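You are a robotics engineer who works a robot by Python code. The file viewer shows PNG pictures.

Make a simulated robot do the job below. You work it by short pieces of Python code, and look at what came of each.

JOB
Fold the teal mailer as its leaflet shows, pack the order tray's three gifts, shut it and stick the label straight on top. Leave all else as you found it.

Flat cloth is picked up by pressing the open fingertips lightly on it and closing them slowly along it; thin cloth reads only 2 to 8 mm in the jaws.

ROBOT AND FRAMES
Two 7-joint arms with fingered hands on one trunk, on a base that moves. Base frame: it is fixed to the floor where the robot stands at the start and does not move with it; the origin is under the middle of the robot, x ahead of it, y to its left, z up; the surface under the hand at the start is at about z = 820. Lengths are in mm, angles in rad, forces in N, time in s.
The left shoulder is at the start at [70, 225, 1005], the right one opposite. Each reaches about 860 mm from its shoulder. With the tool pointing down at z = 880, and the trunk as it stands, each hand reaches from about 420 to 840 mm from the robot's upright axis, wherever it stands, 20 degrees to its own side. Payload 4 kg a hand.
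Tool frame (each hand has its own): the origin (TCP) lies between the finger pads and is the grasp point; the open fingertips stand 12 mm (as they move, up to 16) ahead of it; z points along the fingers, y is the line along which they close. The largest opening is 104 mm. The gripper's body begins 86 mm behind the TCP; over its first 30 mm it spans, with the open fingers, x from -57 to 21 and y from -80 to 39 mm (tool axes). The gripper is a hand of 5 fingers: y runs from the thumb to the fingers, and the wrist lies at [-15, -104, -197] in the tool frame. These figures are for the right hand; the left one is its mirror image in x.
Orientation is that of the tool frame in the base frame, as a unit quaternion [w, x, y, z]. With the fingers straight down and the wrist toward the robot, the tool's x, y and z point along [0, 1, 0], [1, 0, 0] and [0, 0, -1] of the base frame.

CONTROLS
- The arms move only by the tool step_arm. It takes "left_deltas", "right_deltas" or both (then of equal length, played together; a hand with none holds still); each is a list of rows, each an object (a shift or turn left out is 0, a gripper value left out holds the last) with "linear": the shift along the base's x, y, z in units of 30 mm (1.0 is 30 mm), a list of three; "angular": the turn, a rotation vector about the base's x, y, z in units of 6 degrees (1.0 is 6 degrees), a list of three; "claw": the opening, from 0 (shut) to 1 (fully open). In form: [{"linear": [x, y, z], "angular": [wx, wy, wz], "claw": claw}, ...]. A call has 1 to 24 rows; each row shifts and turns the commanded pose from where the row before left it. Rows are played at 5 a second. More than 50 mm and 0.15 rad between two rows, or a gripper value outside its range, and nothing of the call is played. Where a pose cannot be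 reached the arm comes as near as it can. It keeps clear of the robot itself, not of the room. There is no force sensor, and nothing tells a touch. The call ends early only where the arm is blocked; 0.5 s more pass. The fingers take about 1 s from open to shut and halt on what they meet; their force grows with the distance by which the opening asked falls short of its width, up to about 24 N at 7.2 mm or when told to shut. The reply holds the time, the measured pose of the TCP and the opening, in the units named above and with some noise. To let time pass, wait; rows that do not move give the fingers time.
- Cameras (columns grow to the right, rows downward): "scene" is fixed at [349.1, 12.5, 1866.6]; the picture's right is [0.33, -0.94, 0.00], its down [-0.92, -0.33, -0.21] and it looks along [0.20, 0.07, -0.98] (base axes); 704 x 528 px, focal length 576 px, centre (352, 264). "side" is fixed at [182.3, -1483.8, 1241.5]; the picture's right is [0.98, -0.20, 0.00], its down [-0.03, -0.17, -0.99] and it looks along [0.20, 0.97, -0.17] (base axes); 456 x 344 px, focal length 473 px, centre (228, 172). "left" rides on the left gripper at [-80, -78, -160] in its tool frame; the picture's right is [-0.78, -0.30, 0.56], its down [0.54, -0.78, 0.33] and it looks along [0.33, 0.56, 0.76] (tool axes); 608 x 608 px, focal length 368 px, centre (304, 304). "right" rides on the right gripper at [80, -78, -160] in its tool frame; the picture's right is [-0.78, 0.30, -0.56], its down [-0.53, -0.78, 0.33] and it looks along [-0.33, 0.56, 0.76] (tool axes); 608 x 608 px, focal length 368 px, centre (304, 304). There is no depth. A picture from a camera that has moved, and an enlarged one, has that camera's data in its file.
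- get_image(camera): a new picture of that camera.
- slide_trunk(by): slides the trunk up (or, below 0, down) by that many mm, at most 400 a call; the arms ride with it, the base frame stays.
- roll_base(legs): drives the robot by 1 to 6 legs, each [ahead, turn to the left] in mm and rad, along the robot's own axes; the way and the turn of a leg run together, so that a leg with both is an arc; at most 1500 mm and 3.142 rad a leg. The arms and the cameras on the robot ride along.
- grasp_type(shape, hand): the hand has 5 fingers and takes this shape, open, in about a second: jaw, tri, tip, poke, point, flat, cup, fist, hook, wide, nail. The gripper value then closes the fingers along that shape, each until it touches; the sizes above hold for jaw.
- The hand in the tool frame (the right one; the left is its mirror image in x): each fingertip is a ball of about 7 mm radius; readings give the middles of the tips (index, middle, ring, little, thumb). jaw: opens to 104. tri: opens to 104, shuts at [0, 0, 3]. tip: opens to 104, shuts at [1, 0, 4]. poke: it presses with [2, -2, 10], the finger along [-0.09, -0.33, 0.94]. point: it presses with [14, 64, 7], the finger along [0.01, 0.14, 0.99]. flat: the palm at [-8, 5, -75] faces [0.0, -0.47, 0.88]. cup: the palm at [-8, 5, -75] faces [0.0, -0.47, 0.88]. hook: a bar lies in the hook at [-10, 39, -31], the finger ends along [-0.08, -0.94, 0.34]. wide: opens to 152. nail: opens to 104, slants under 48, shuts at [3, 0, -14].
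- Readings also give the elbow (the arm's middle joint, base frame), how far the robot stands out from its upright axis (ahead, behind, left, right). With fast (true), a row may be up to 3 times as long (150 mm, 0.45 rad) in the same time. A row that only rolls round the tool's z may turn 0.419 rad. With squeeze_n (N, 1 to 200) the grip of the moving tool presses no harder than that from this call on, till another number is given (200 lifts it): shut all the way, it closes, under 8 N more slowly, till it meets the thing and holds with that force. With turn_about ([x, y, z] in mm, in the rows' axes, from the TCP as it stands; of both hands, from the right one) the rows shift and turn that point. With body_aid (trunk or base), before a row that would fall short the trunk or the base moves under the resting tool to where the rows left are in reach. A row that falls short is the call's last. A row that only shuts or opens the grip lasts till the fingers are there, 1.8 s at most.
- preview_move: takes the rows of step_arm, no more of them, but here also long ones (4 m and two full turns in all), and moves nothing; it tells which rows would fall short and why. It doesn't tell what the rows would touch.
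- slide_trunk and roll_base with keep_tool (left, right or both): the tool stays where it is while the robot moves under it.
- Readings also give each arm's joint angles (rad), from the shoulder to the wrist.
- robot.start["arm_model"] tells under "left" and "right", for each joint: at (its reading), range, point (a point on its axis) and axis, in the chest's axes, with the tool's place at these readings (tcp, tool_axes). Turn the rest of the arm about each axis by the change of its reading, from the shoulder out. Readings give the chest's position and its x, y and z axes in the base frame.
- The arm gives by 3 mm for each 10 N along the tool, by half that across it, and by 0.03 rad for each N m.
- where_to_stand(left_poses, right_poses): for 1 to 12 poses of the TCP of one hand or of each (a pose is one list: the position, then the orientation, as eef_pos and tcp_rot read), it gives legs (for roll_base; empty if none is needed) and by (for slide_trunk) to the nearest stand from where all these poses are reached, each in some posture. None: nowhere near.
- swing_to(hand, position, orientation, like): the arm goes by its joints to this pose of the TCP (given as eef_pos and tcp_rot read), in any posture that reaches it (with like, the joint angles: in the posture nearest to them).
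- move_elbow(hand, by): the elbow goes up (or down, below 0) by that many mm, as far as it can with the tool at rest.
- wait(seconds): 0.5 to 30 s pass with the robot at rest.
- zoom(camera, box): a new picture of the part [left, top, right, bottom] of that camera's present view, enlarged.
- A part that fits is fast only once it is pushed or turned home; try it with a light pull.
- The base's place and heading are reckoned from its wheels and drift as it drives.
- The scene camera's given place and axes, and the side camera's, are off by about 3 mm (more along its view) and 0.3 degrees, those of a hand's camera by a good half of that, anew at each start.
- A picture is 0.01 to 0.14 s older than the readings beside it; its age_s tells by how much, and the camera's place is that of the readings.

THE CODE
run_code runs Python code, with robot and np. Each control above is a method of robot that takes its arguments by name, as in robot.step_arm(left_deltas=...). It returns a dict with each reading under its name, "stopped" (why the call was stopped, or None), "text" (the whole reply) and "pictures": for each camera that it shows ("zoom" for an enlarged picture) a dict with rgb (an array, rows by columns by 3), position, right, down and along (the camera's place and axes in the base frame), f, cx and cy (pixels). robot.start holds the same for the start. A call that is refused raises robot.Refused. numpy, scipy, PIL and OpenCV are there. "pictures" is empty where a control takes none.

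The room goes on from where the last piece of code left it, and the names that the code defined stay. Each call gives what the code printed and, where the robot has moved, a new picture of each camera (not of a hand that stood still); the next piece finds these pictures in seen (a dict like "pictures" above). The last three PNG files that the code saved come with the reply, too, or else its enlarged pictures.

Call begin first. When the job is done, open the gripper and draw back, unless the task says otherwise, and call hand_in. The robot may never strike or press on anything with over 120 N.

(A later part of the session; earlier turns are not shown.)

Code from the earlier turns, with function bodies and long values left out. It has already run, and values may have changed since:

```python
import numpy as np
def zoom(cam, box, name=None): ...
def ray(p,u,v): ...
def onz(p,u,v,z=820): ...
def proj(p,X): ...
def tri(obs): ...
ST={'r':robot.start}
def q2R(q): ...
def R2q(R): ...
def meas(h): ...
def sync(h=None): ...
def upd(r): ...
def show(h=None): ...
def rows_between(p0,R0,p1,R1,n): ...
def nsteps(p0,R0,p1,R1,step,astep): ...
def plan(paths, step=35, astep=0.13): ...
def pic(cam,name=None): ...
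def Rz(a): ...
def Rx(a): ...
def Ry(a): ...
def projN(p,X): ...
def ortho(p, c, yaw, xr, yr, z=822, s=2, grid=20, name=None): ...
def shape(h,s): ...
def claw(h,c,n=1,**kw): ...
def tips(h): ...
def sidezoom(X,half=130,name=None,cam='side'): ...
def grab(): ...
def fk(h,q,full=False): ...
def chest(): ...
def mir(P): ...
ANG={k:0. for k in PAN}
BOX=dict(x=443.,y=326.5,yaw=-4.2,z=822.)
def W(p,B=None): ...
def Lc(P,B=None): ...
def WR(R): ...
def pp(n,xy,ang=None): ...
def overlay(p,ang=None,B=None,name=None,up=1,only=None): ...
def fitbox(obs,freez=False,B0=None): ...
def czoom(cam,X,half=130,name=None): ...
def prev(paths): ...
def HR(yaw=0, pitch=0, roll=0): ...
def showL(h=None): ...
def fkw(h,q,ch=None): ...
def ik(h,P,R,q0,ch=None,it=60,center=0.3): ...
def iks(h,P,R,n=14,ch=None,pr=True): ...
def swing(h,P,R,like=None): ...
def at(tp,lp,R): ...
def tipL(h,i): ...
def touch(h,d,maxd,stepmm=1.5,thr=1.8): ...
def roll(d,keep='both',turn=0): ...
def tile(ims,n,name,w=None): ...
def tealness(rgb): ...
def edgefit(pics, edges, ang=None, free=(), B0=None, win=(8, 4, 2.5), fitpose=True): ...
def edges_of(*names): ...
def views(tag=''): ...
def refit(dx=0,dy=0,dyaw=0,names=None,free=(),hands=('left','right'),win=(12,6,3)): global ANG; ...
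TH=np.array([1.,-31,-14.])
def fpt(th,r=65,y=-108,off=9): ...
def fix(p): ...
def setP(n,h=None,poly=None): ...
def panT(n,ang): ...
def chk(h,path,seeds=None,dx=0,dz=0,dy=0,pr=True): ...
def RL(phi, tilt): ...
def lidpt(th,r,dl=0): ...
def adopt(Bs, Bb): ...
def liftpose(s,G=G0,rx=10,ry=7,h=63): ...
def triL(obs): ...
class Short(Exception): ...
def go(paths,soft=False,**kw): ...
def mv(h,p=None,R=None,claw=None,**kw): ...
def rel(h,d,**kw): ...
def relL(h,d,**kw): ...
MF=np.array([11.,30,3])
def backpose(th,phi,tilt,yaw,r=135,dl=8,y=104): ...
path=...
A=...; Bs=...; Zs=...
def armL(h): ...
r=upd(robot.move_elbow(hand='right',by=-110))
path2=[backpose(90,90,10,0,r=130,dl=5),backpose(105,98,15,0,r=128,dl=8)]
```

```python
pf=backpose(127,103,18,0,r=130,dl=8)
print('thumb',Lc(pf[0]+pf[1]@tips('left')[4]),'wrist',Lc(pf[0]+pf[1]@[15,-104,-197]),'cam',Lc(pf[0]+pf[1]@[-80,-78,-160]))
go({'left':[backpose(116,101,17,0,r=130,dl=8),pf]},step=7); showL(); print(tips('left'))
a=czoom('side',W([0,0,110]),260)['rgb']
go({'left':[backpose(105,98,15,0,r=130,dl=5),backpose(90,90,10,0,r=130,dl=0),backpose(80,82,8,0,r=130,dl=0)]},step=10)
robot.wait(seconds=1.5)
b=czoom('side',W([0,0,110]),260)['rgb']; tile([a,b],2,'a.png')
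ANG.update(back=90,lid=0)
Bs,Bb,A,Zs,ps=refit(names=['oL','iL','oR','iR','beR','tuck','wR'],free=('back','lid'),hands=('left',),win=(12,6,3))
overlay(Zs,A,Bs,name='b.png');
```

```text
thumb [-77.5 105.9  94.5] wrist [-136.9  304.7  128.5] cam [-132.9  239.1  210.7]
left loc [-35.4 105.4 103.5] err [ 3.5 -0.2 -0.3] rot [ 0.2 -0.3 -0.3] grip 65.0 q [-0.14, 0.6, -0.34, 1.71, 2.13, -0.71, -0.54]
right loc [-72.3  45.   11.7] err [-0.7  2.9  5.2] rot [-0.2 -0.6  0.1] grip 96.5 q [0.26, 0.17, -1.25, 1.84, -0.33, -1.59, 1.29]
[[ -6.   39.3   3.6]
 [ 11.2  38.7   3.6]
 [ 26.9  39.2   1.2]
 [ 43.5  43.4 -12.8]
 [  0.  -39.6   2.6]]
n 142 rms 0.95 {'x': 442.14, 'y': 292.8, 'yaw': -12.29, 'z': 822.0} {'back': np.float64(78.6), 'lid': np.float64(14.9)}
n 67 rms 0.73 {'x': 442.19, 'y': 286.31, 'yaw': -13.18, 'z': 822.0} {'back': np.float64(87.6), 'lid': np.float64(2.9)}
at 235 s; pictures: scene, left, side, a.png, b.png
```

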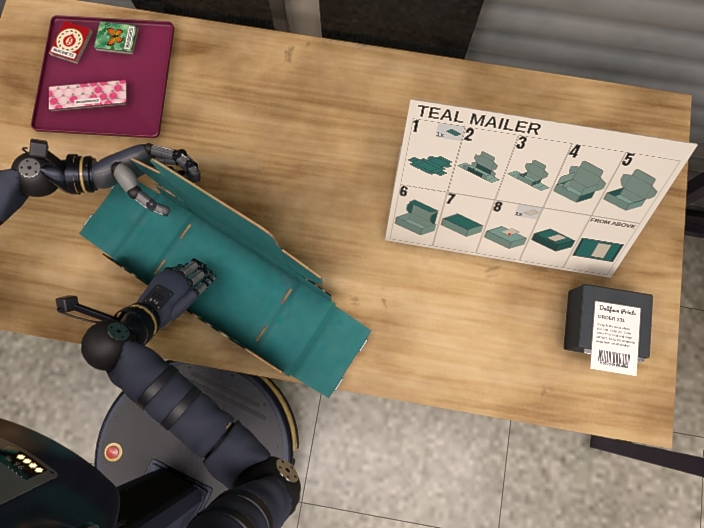

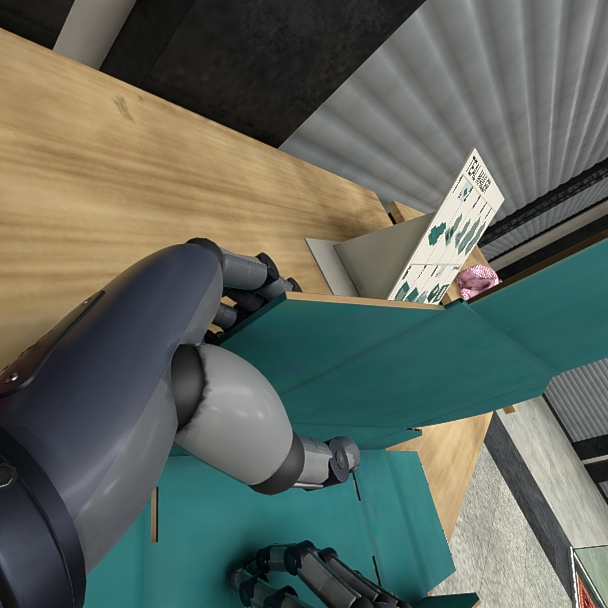

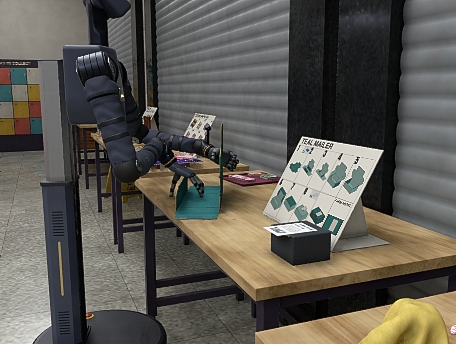

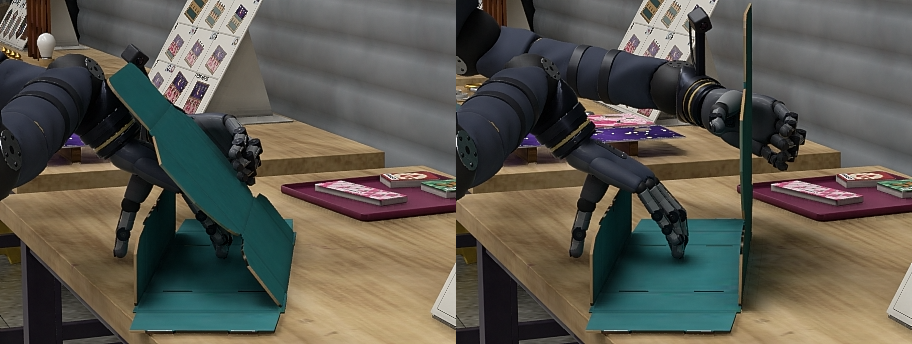

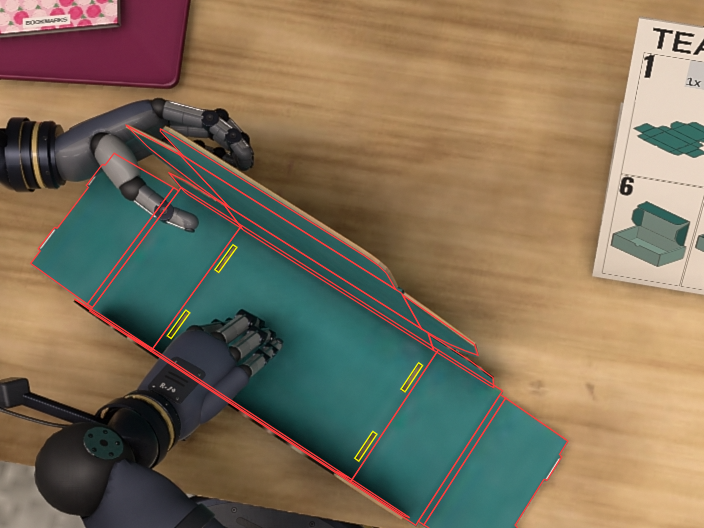

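```python
relL('left',[0,130,10],step=25)
shape('left','point'); PT_L=tips('left')[0].copy()
ANG.update(back=89,lid=0)
FLAPS=['oL','iL','oR','iR']
Bs,Bb,A,Zs,ps=refit(-3,-3,0,names=FLAPS,hands=('left','right'),win=(10,5,3))
overlay(Zs,None,Bs,name='a.png',up=1.5); overlay(ps[0],None,Bb,name='b.png',up=1.5); overlay(ps[1],None,Bb,name='c.png',up=1.5);
```

```text
left point [[-14.0, 64.5, -1.4], [9.0, -8.2, -53.9], [25.0, -10.8, -57.6], [36.8, -10.2, -59.5], [-19.9, 34.1, -27.1]] 0.0
n 85 rms 0.76 {'x': 441.97, 'y': 291.96, 'yaw': -12.26, 'z': 822.0} {}
n 60 rms 0.68 {'x': 441.38, 'y': 287.11, 'yaw': -11.59, 'z': 822.0} {}
at 242 s; pictures: scene, left, side, a.png, b.png, c.png
```

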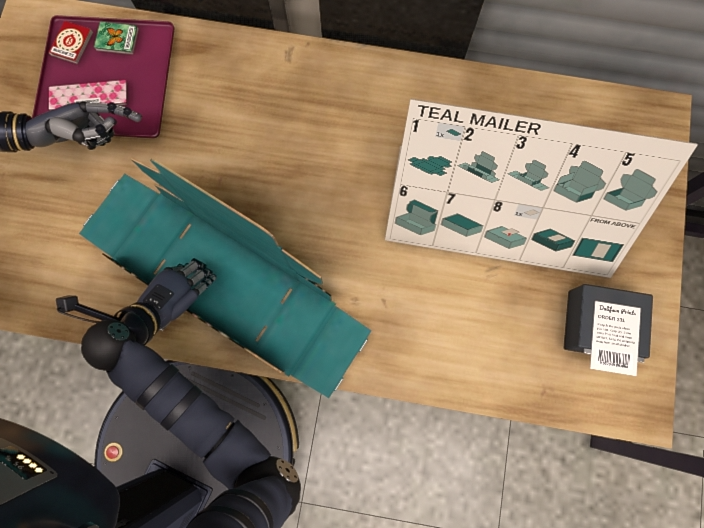

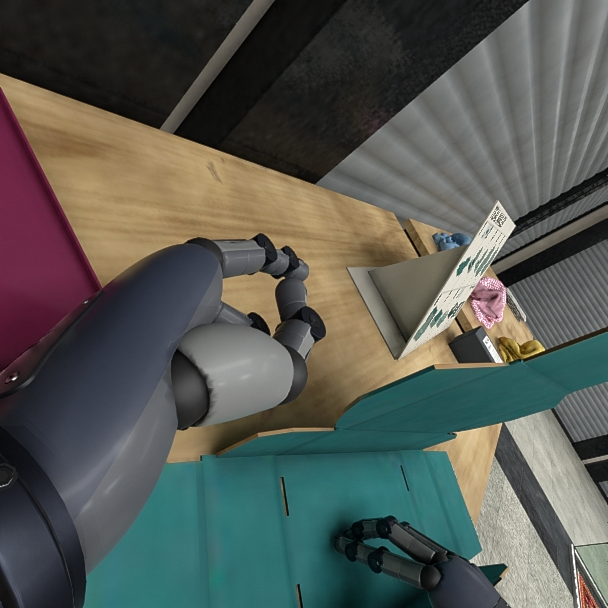

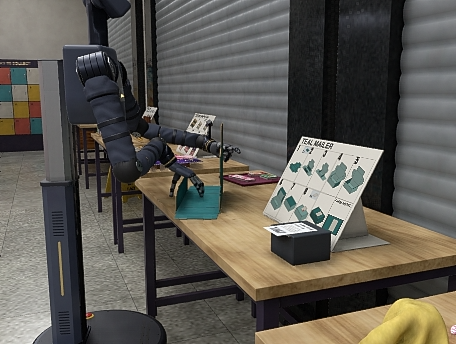

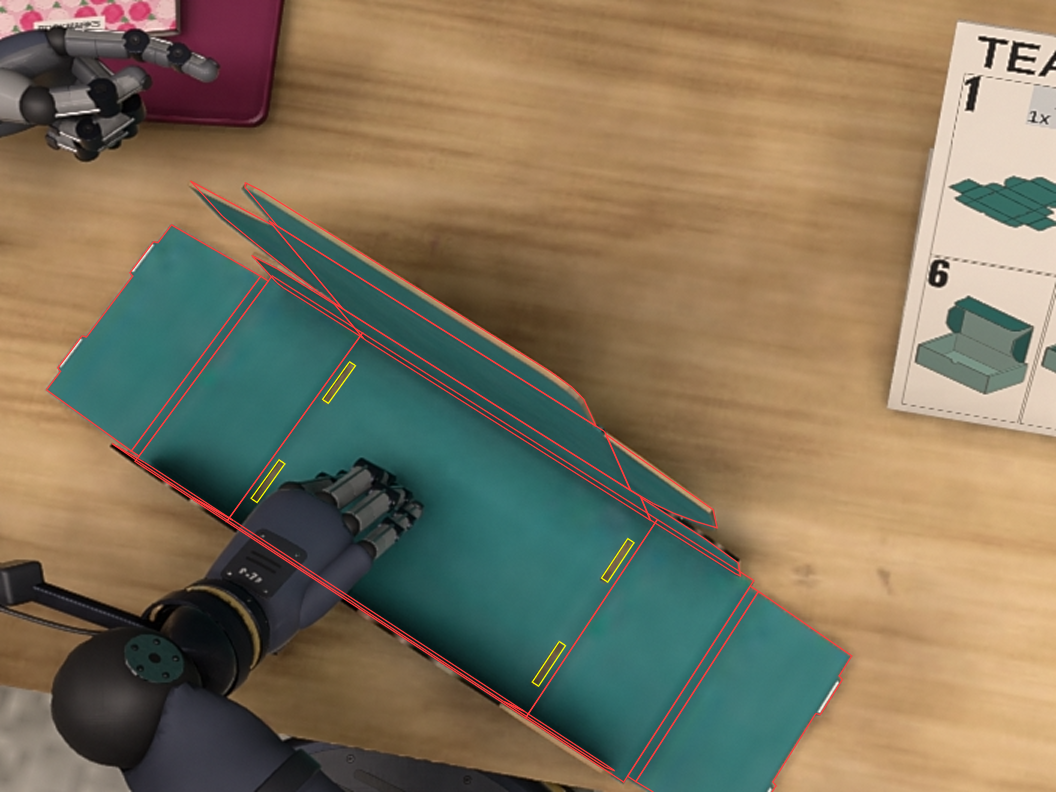

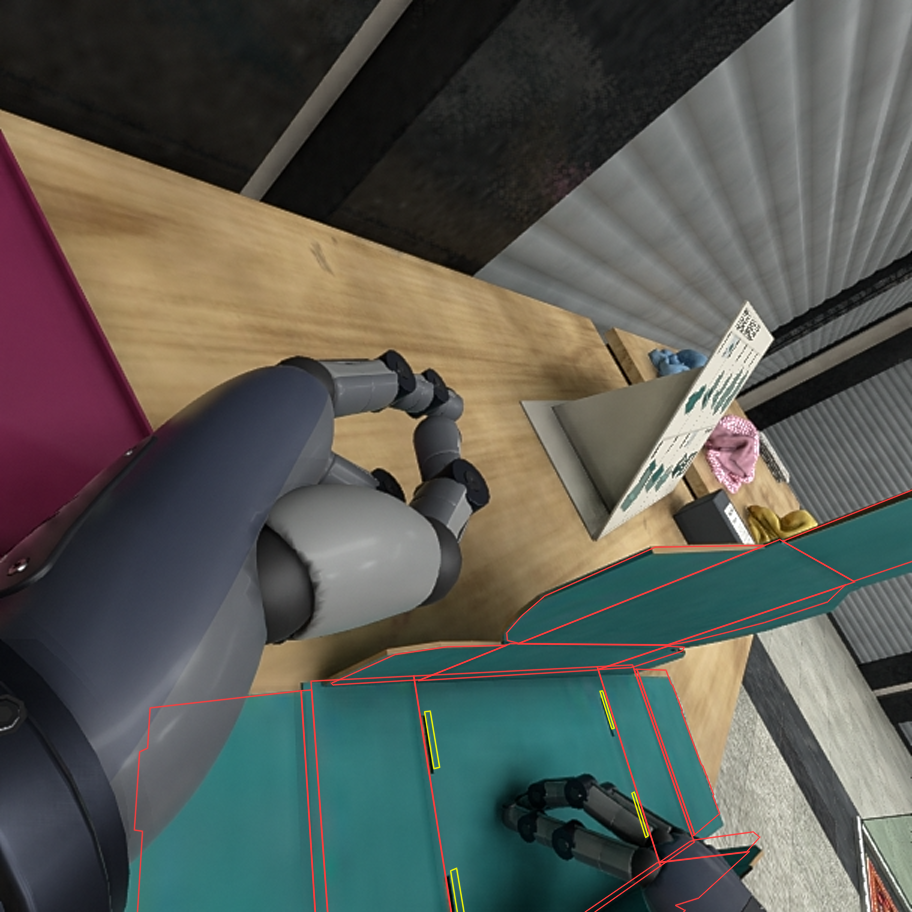

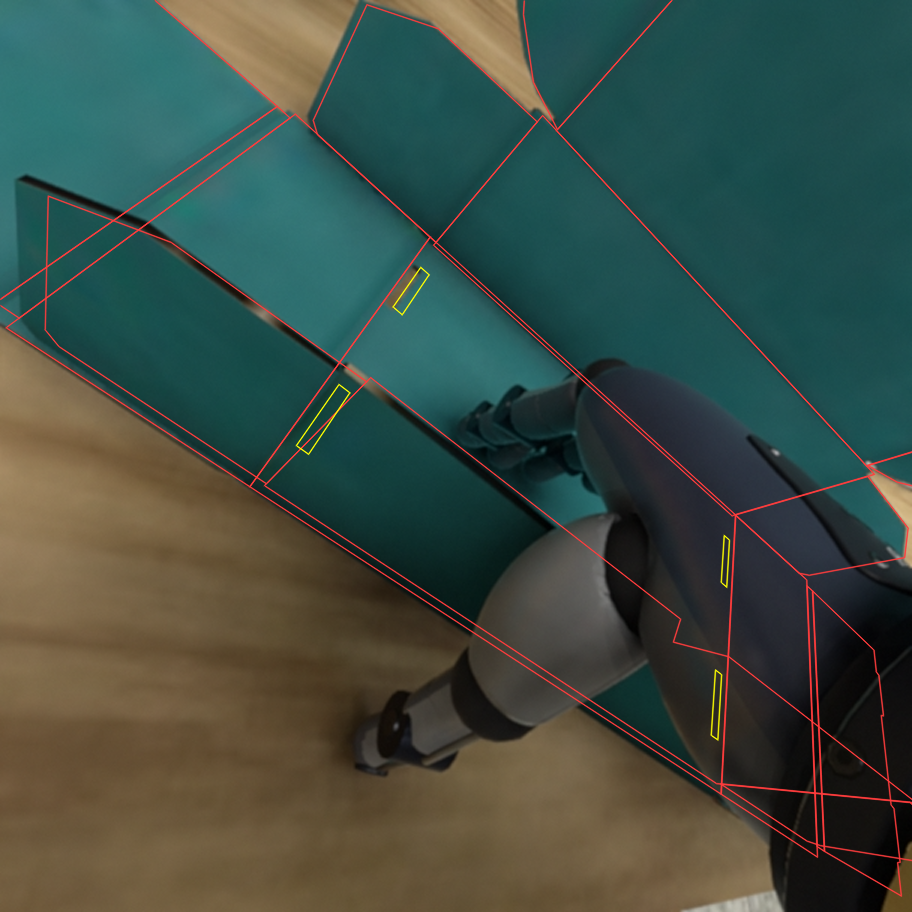

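```python
BOX.update(x=442.,y=291.3,yaw=-12.25)
def earpt(a,sx,sy,r=52,z=50,off=8.5):
    t=np.radians(a); return np.array([sx*(76.5-r*np.sin(t)+off*np.cos(t)),sy*(118+r*np.cos(t)+off*np.sin(t)),z])
Re=RL(90,42)
pre=[(at(PT_L,[110,235,100],Re),Re),(at(PT_L,[105,215,52],Re),Re),(at(PT_L,[100,170,50],Re),Re)]
arc=[(at(PT_L,earpt(a,1,1),Re),Re) for a in (0,20,40,60,80,95,110,124)]
chk('left',pre+arc,seeds=[ST['r']['left_joint angles']]); prev({'left':pre+arc})
go({'left':pre},step=20); print(tipL('left',0))
a=czoom('scene',W([40,150,40]),150)['rgb']
go({'left':arc},step=8); print(tipL('left',0)); showL()
b=czoom('scene',W([40,150,40]),150)['rgb']; pic('right','b.png')
go({'left':[(at(PT_L,earpt(a,1,1),Re),Re) for a in (105,85,70)]+[(at(PT_L,[25,175,55],Re),Re)]},step=12)
c=czoom('scene',W([40,150,40]),150)['rgb']; tile([a,b,c],3,'a.png',500)
ANG['beL']=90; overlay(pic('right'),name='c.png',up=1.5);
```

```text
left 0 0 margins [0.87, 0.96, 0.88, 0.84, 0.79, 0.73, 0.68, 0.65, 0.63, 0.62, 0.62] minelbow 212 [0.07, 0.75, -0.25, 1.64, 1.56, -0.81, 0.04] [0.1, 0.88, -0.87, 1.9, 0.87, -0.28, 0.81]
every row is in reach
left fingertips at the last pose, as now bent (base frame): [[490.0, 378.0, 871.0], [435.0, 450.0, 891.0], [435.0, 464.0, 884.0], [437.0, 475.0, 878.0], [463.0, 402.0, 891.0]]
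[ 99.5 169.8  47.4]
[30.4 95.6 50.5]
left loc [-32.3 104.   39.6] err [ 3.6 -0.3  0.9] rot [ 0.1 -0.2  0.1] grip 0.1 q [-0.03, 0.77, -0.66, 1.89, 1.0, -0.4, 0.56]
right loc [-66.4  51.   12.2] err [-0.5  2.4  5.7] rot [-0.1 -0.7 -0.1] grip 96.9 q [0.26, 0.17, -1.25, 1.84, -0.33, -1.58, 1.29]
at 256 s; pictures: scene, left, side, b.png, a.png, c.png
```

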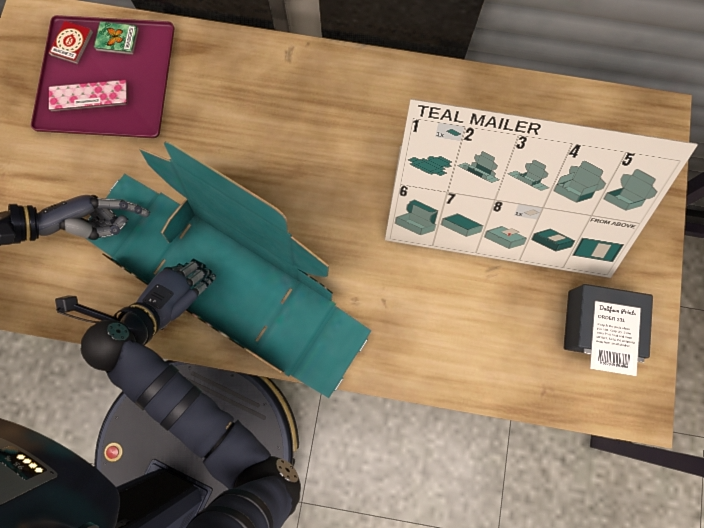

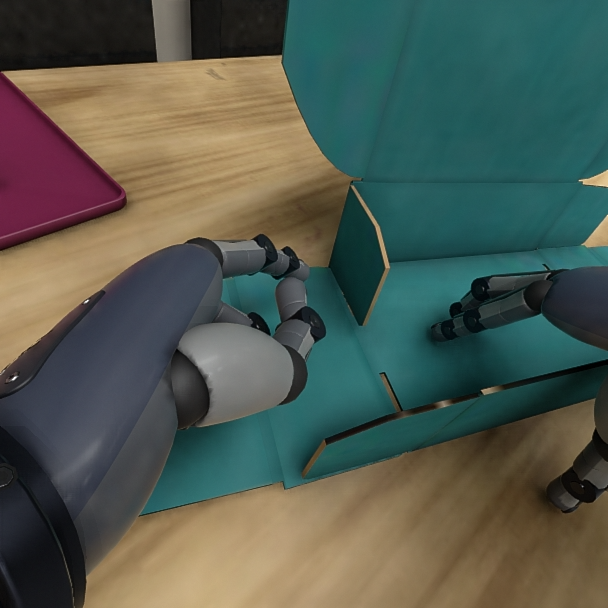

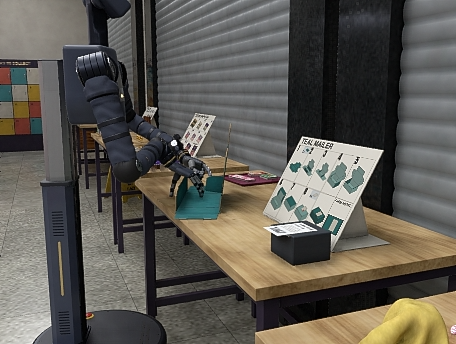

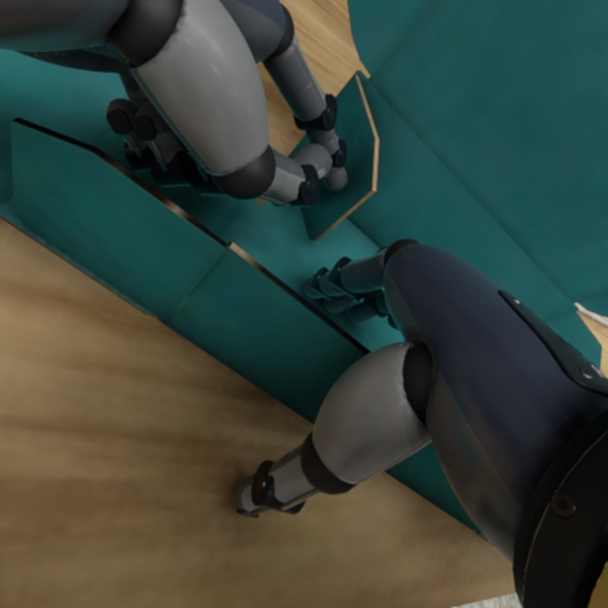

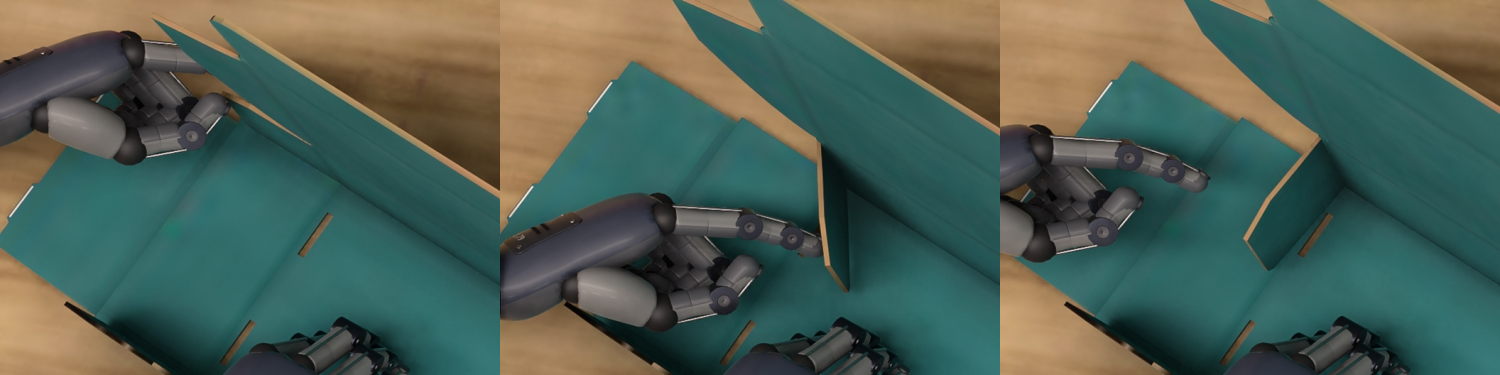

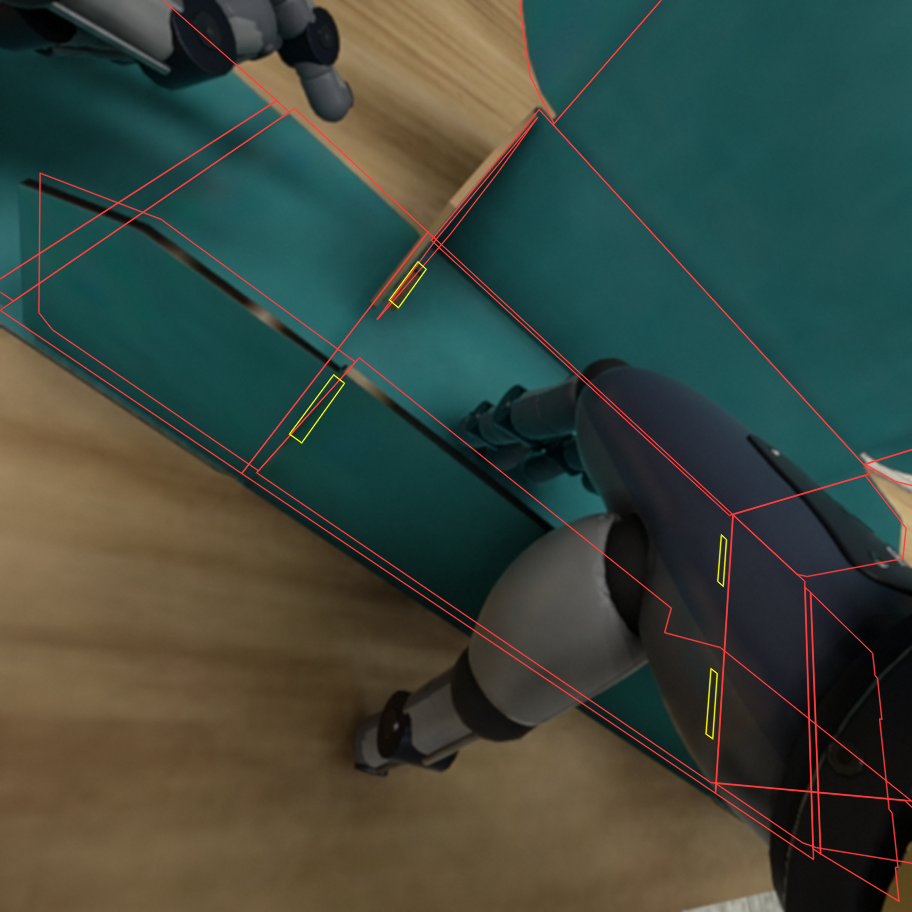

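```python
ANG['back']=84
a=czoom('side',W([0,0,110]),260); overlay(a,name='a.png',up=2)
pre=[(at(PT_L,[0,225,110],Re),Re),(at(PT_L,[-105,215,110],Re),Re),(at(PT_L,[-105,175,50],Re),Re)]
arc=[(at(PT_L,earpt(a,-1,1,off=9),Re),Re) for a in (0,20,40,60,80,95,110,124)]
chk('left',pre+arc,seeds=[ST['r']['left_joint angles']]); prev({'left':pre+arc})
for w in (pre[-1],arc[-1]): print('wrist',Lc(w[0]+w[1]@[15,-104,-197]),'cam',Lc(w[0]+w[1]@[-80,-78,-160]),'knuckles',Lc(w[0]+w[1]@[10,0,-28]),Lc(w[0]+w[1]@[10,35,-25]),'thumb',Lc(w[0]+w[1]@[-20,34,-27]))
p,R=meas('right'); print('right cam',Lc(p+R@[80,-78,-160]))
```

```text
left 0 0 margins [0.54, 0.36, 0.44, 0.49, 0.51, 0.53, 0.54, 0.53, 0.53, 0.51, 0.5] minelbow 245 [-0.39, 0.95, -0.1, 1.97, 1.66, -0.59, 0.02] [-0.1, 0.94, -0.79, 2.02, 0.65, -0.23, 0.95]
every row is in reach
left fingertips at the last pose, as now bent (base frame): [[435.0, 390.0, 871.0], [379.0, 462.0, 892.0], [379.0, 477.0, 885.0], [382.0, 488.0, 878.0], [408.0, 415.0, 892.0]]
wrist [-273.5  339.8  159.3] cam [-247.5  248.7  205.2] knuckles [-169.5  210.8   50. ] [-134.5  208.6   48. ] thumb [-135.5  190.    71.6]
wrist [-196.9  261.1  159.3] cam [-170.9  170.1  205.2] knuckles [-92.9 132.2  50. ] [-57.9 130.   48. ] thumb [-58.9 111.4  71.6]
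right cam [-151.9  125.1  170.8]
at 258 s; pictures: scene, side, a.png
```

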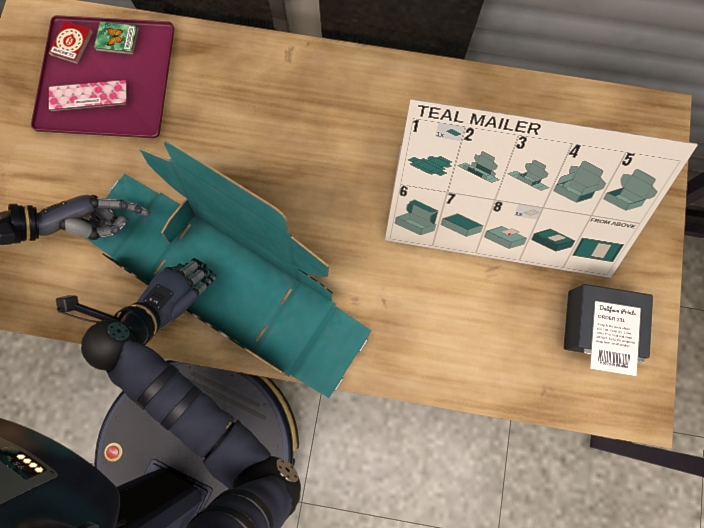

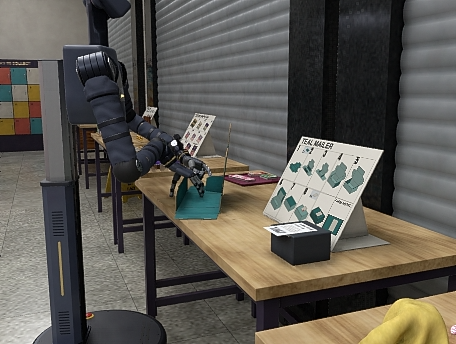

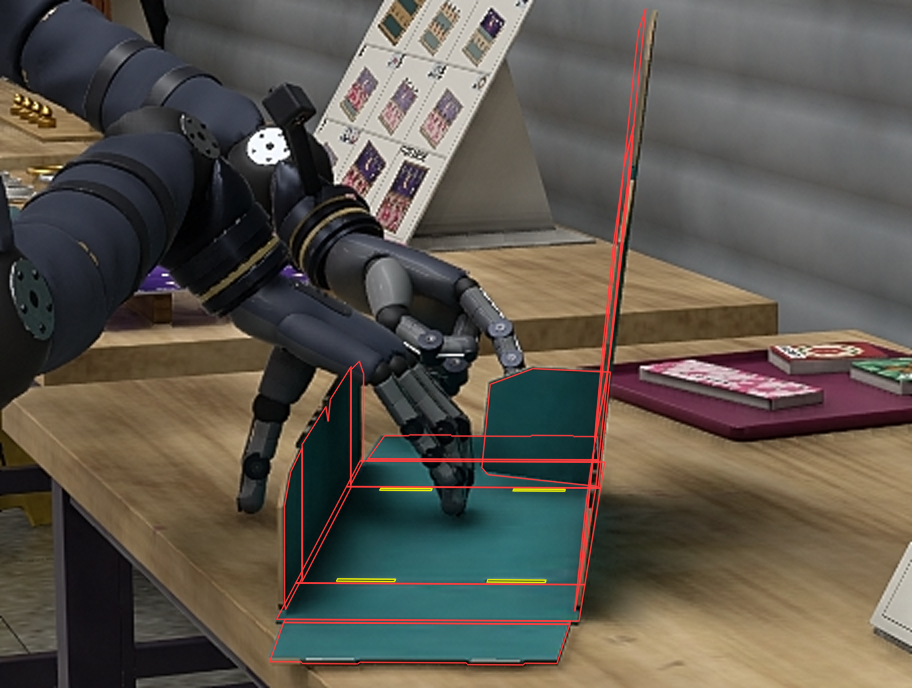

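```python
ANG['back']=83
Re2=Rz(-20)@RL(90,42)
pre=[(at(PT_L,[0,225,110],Re),Re),(at(PT_L,[-105,215,110],Re2),Re2),(at(PT_L,[-105,172,50],Re2),Re2)]
arc=[(at(PT_L,earpt(a,-1,1,off=9),Re2),Re2) for a in (0,20,40,60,80,95,110,124)]
prev({'left':pre+arc})
go({'left':pre},step=22); print(tipL('left',0))
a=czoom('scene',W([-20,150,40]),150)['rgb']
go({'left':arc},step=8); print(tipL('left',0)); showL()
b=czoom('scene',W([-20,150,40]),150)['rgb']
go({'left':[(at(PT_L,earpt(a,-1,1),Re2),Re2) for a in (105,85,70)]+[(at(PT_L,[-15,190,60],Re2),Re2)]},step=12)
c=czoom('scene',W([-20,150,40]),150)['rgb']; tile([a,b,c],3,'a.png',500)
ANG['feL']=90; overlay(pic('left'),name='c.png',up=1.5);
```

```text
every row is in reach
left fingertips at the last pose, as now bent (base frame): [[435.0, 391.0, 871.0], [407.0, 478.0, 892.0], [412.0, 491.0, 885.0], [418.0, 501.0, 878.0], [417.0, 423.0, 892.0]]
[-105.5  174.9   51.8]
[-20.3  98.6  51.5]
left loc [-82.1 129.1  38.7] err [4.1 2.9 0. ] rot [-0.  -0.2  0.6] grip 0.0 q [0.02, 0.89, -0.68, 1.83, 1.7, -0.59, -0.18]
right loc [-64.9  50.2  12.3] err [1.  1.6 5.8] rot [-0.2 -0.8 -0.2] grip 96.7 q [0.26, 0.17, -1.25, 1.84, -0.33, -1.59, 1.29]
at 272 s; pictures: scene, left, side, a.png, c.png
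```

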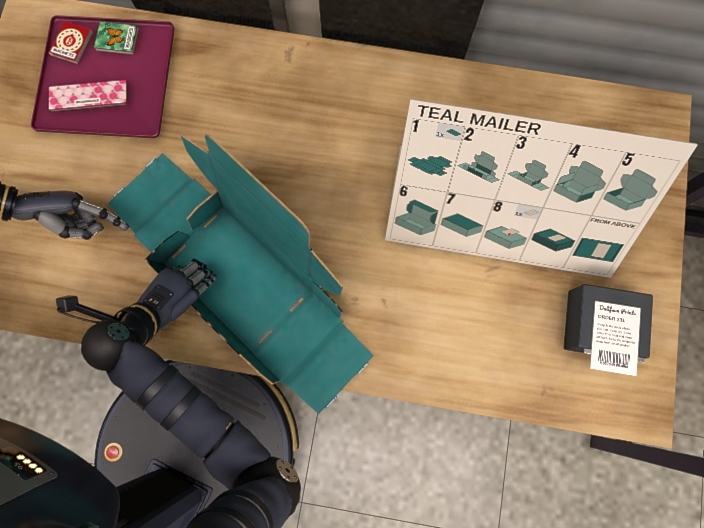

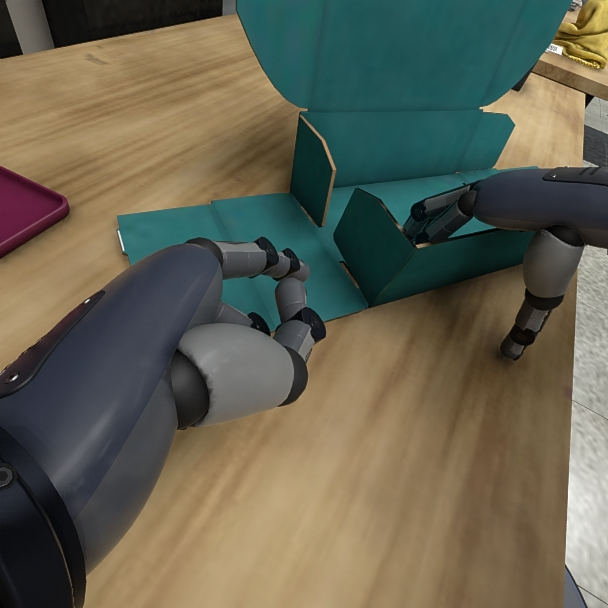

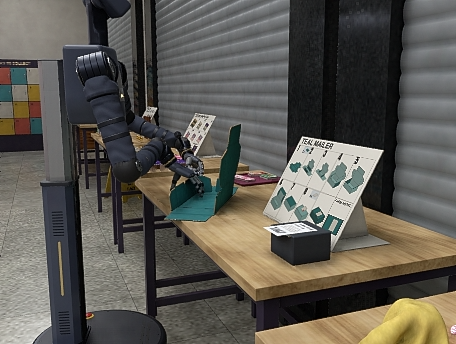

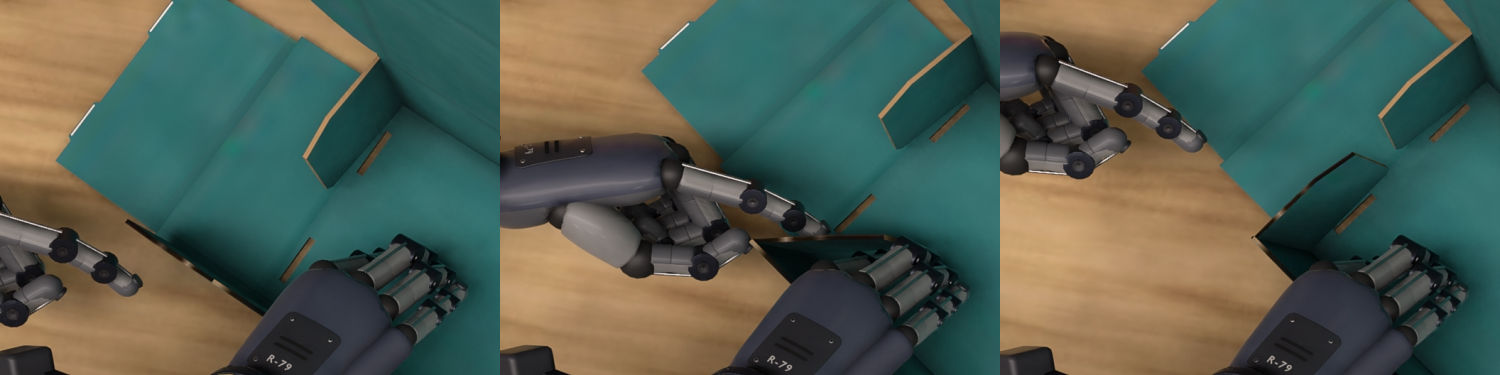

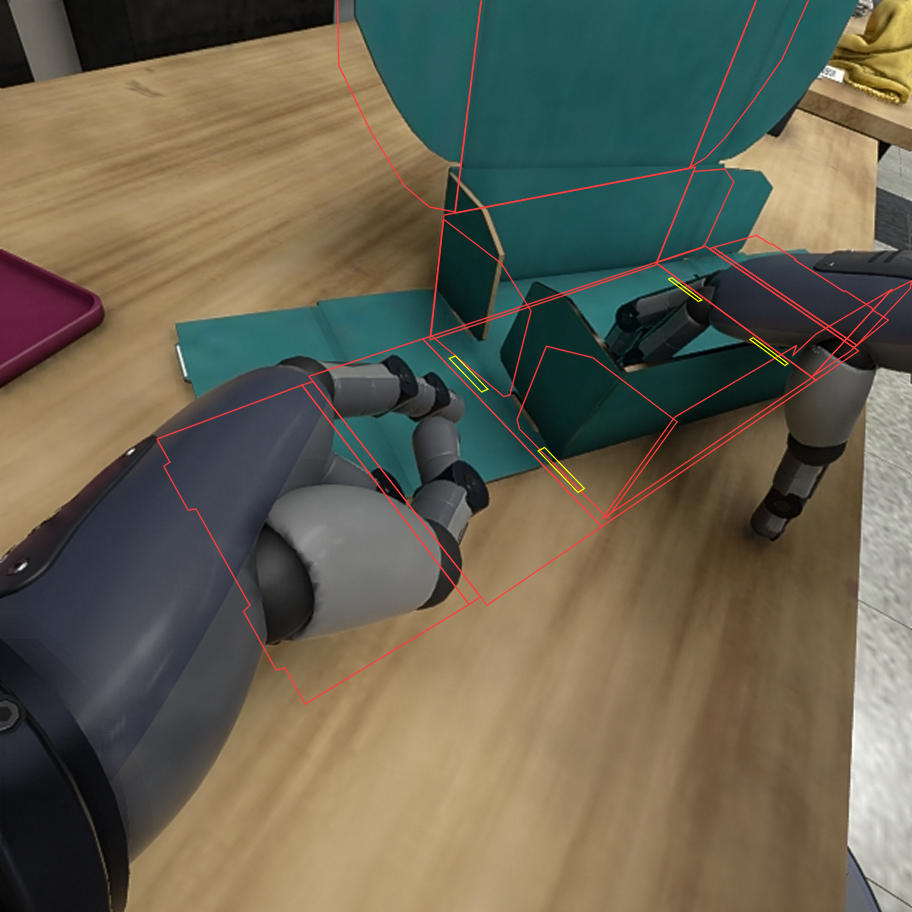

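```python
def pick(p,pts,z=822): return [onz(p,u,v,z) for u,v in pts]
Zs=czoom('scene',W([20,0,0]),360,'a.png')
Sx=fix(seen['scene'])
Bq=fitbox([(Sx,(70.5,280,0),(162,153)),(Sx,(-70.5,280,0),(109,197)),(Sx,(70.5,-280,0),(373,355)),(Sx,(-70.5,-280,0),(319,414))]); BOX.update(Bq)
Bs,Bb,A,Zs,ps=refit(names=FLAPS,hands=(),win=(8,4,3)); BOX.update(Bs)
overlay(Zs,name='a.png',up=1.5); overlay(pic('left'),name='b.png',up=1.5); showL()
```

```text
res px [ 2.  -2.2 -0.3  3.8 -0.  -0.2 -1.5 -1.1]
n 70 rms 0.40 {'x': 456.91, 'y': 270.02, 'yaw': -23.53, 'z': 822.0} {}
left loc [-135.7  215.3   50.3] err [0.8 0.3 1.6] rot [ 0.2 -0.1 -0.1] grip 0.0 q [-0.02, 0.98, -0.51, 1.69, 2.0, -0.79, -0.45]
right loc [-96.2  50.4  12. ] err [0.1 2.  5.5] rot [-0.  -0.6 -0.1] grip 95.9 q [0.26, 0.17, -1.25, 1.84, -0.33, -1.59, 1.29]
at 276 s; pictures: a.png, b.png
```

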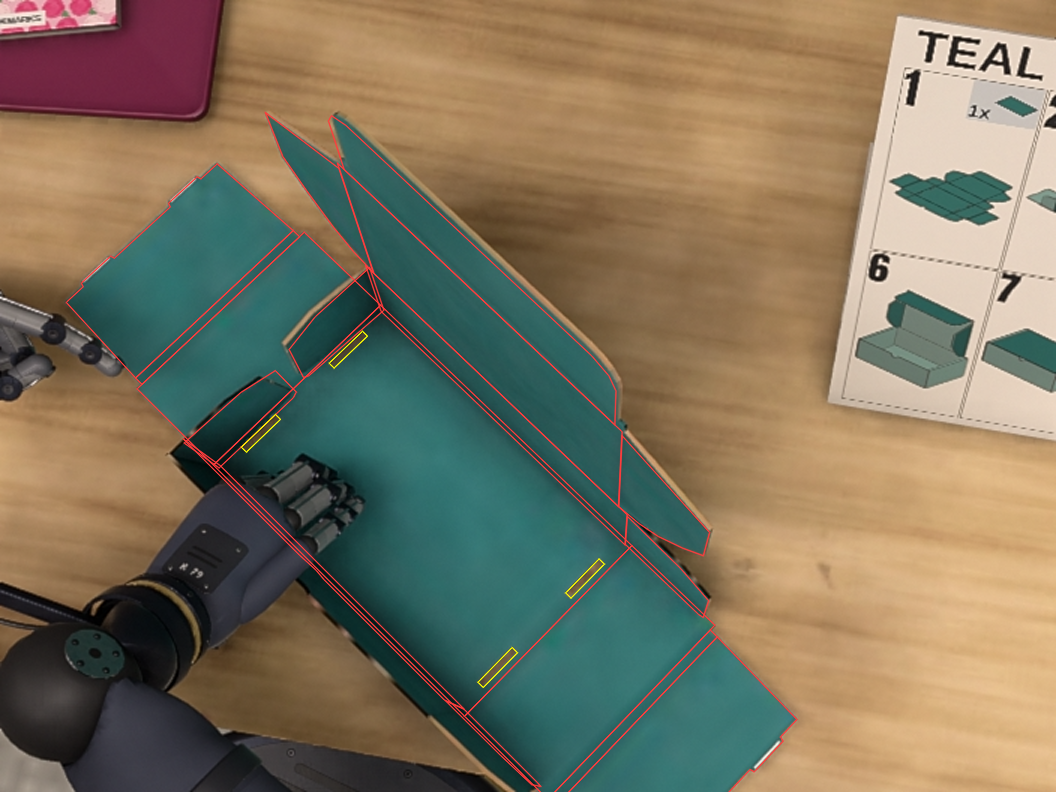

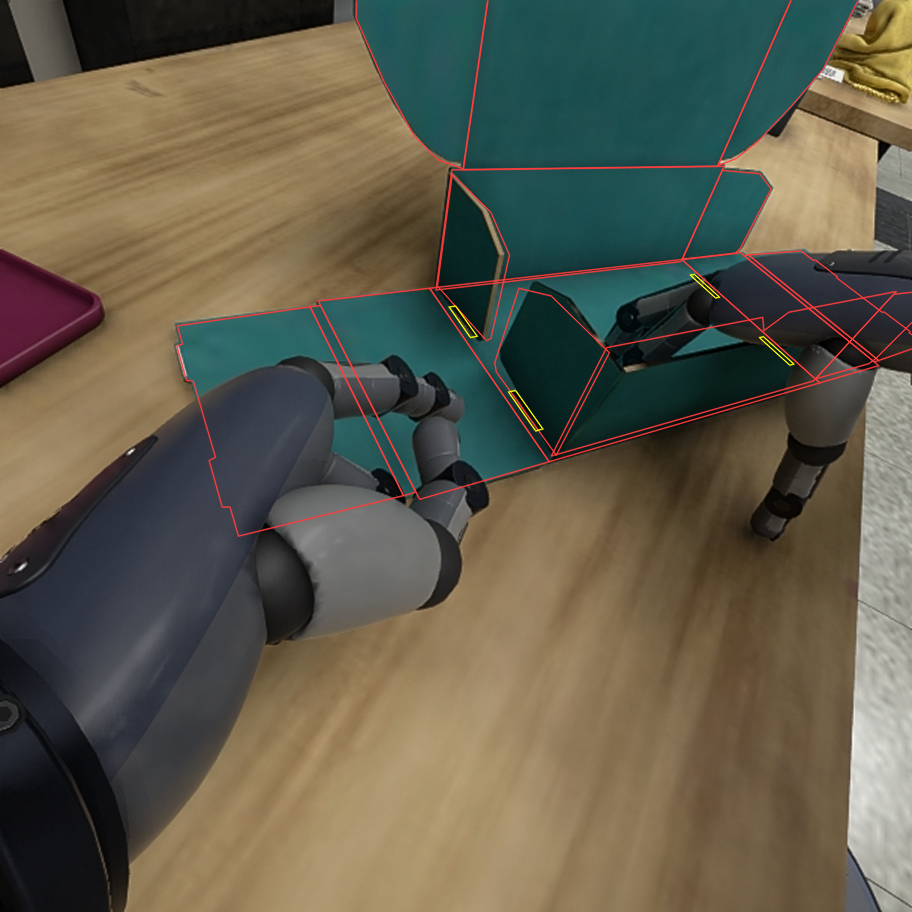

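```python
ANG.update(front=85)
relL('right',[-6,0,130],step=15)
relL('left',[0,30,90])
mv('right',W([-110,-230,170]),HR(50,10))
shape('left','jaw'); claw('left',1.0)
path=[(W([-40,200,170]),HR(-60)),(W([-5,104,130]),HR(-90)),(W([-5,104,30]),HR(-90))]
prev({'left':path}); go({'left':path},step=28)
mv('left',W([-5,104,6]),step=6); showL(); print(tips('left'))
shape('right','point'); PT_R=tips('right')[0].copy()
Bs,Bb,A,Zs,ps=refit(names=FLAPS,hands=('left','right'),win=(8,4,3))
overlay(ps[0],None,Bs,name='a.png',up=1.5); overlay(ps[1],None,Bs,name='b.png',up=1.5); overlay(czoom('side',W([0,0,110]),260),None,Bs,name='c.png',up=2);
```

```text
!! ['right hand out of reach, approached as far as the arm can: row 4 (row 4: joint 4 at its end (1 is at the shoulder); short by 20.0 mm and 0.035 rad)']
Traceback (most recent call last):
  File "code59", line 5, in <module>
    mv('right',W([-110,-230,170]),HR(50,10))
    ~~^^^^^^^^^^^^^^^^^^^^^^^^^^^^^^^^^^^^^^
  File "code44", line 8, in mv
    def mv(h,p=None,R=None,claw=None,**kw): return go({h:[(p,R,claw)]},**kw)
                                                   ~~^^^^^^^^^^^^^^^^^^^^^^^
  File "code44", line 6, in go
    if not ok and not soft: raise Short('move fell short')
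                            ^^^^^^^^^^^^^^^^^^^^^^^^^^^^^^
Short: move fell short
at 282 s; pictures: scene, right, left, side
```

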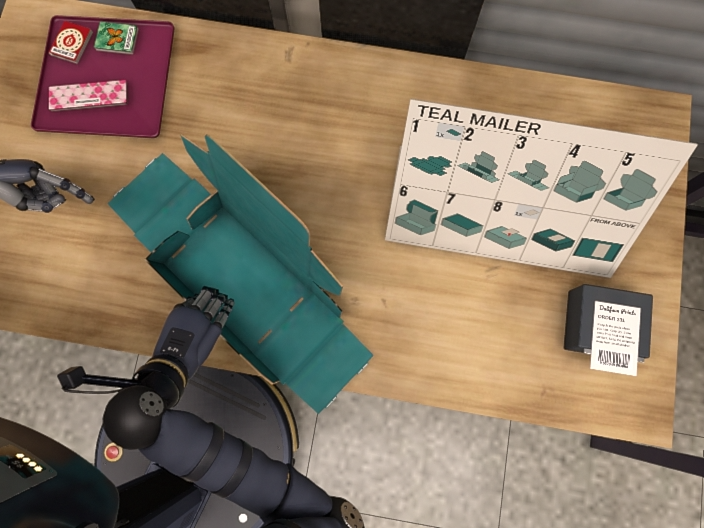

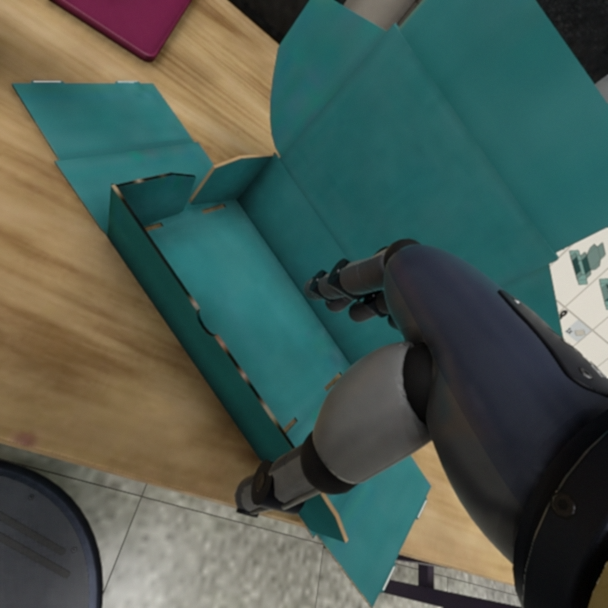

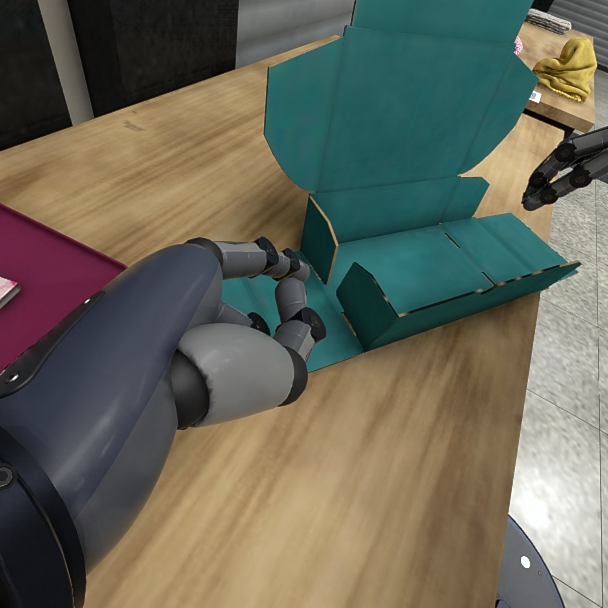

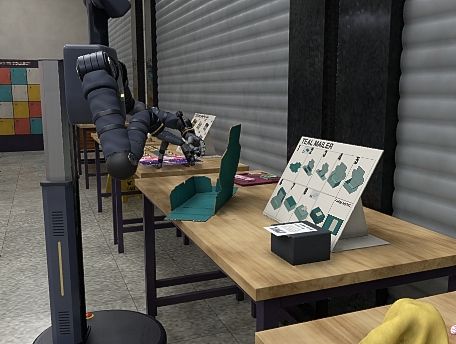

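```python
def RR(phi,tilt):
    # mirror of RL for the right hand
    M=np.diag([1,-1,1.]); Rl=Rz(-BOX['yaw'])@RL(phi,tilt); return WR(M@Rl@np.diag([-1,1,1.]))
def chk2(h,path,seeds,dx=0,dz=0,turn=0):
    c,A=chest(); A2=A@Rz(turn).T; ch=(c+A2[0]*dx+np.array([0,0,dz]),A2); q=np.array(seeds,float); ms=[]
    for w in path:
        q,e,m,el=ik(h,np.array(w[0],float),w[1],q,ch,it=40); ms.append(m if e<2 else -1)
    print(h,dx,dz,turn,np.round(ms,2).tolist(),np.round(q,2).tolist())
PTr=np.array([13.,62,0])
Rb=RR(90,45); Rf=Rz(20)@RR(90,55)
pR=[(W([-110,-230,170]),HR(50,10)),(at(PTr,[100,-175,42],Rb),Rb),(at(PTr,earpt(124,1,-1),Rb),Rb),(at(PTr,[-105,-180,110],Rf),Rf),(at(PTr,earpt(124,-1,-1),Rf),Rf),(at(TH,[-55,-295,-14],HR(90,28)),HR(90,28)),(at(TH,[-20,-90,130],HR(90,28)),HR(90,28)),(W([0,-150,90]),HR(90,60)),(W([0,-115,40]),HR(90,-10))]
pL=[(W([-5,104,130]),HR(-90)),(W([-5,104,6]),HR(-90))]
for dx,turn in [(-80,0),(-40,-15),(-80,-15)]:
    chk2('right',pR,ST['r']['right_joint angles'],dx,0,turn); chk2('left',pL,ST['r']['left_joint angles'],dx,0,turn)
```

```text
right -80 0 0 [-1.0, 0.75, 0.56, 0.13, 0.46, 1.07, 0.72, 0.89, 0.33] [0.79, 0.75, -1.21, 1.66, -1.93, 0.99, 2.67]
left -80 0 0 [0.61, 0.65] [0.84, 0.25, -0.98, 0.89, 1.47, -1.31, -1.55]
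right -40 0 -15 [0.0, 0.8, 0.6, 0.17, 0.51, 1.13, 0.79, 0.84, 0.4] [0.89, 0.5, -1.35, 1.58, -1.93, 1.04, 2.61]
left -40 0 -15 [0.75, 0.85] [0.56, 0.69, -0.88, 1.43, 1.5, -1.16, -1.29]
right -80 0 -15 [0.12, 0.93, 0.71, 0.25, 0.62, 0.69, 0.82, 0.45, 0.8] [0.8, 0.4, -1.13, 1.41, 1.17, -1.17, -0.7]
left -80 0 -15 [0.7, 0.79] [0.64, 0.59, -0.86, 1.24, 1.5, -1.21, -1.37]
at 282 s; pictures: none, as the robot has not moved
```

```python
relL('right',[-15,0,25])
r=upd(robot.roll_base(legs=[[-80.,0.],[0.,-0.26]],keep_tool='both')); sync(); print([l for l in r['text'].split('\n') if 'short' in l or 'robot x' in l]); showL()
mv('right',W([-90,-250,160]),HR(70,15))
shape('left','jaw'); claw('left',1.0)
go({'left':[(W([-40,200,170]),HR(-60)),(W([-15,150,150]),HR(-80))]},step=28); showL()
Bs,Bb,A,Zs,ps=refit(names=FLAPS+['wL','wR','tuck'],free=('back',),hands=('left','right'),win=(8,4,3))
overlay(ps[0],None,Bb,name='a.png',up=1.5); overlay(ps[1],None,Bb,name='b.png',up=1.5);
```

```text
!! ['right hand out of reach, approached as far as the arm can: row 1 (row 1: joint 4 at its end (1 is at the shoulder); short by 26.0 mm and 0.0 rad)']
Traceback (most recent call last):
  File "code44", line 10, in relL
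    def relL(h,d,**kw): return rel(h,Rz(BOX['yaw'])@np.array(d,float),**kw)
                               ~~~^^^^^^^^^^^^^^^^^^^^^^^^^^^^^^^^^^^^^^^^^
  File "code44", line 9, in rel
    def rel(h,d,**kw): return mv(h,CMD[h][0]+np.array(d,float),**kw)
                              ~~^^^^^^^^^^^^^^^^^^^^^^^^^^^^^^^^^^^^
  File "code44", line 8, in mv
    def mv(h,p=None,R=None,claw=None,**kw): return go({h:[(p,R,claw)]},**kw)
                                                   ~~^^^^^^^^^^^^^^^^^^^^^^^
  File "code44", line 6, in go
    if not ok and not soft: raise Short('move fell short')
                            ^^^^^^^^^^^^^^^^^^^^^^^^^^^^^^
Short: move fell short
at 285 s; pictures: scene, side
```

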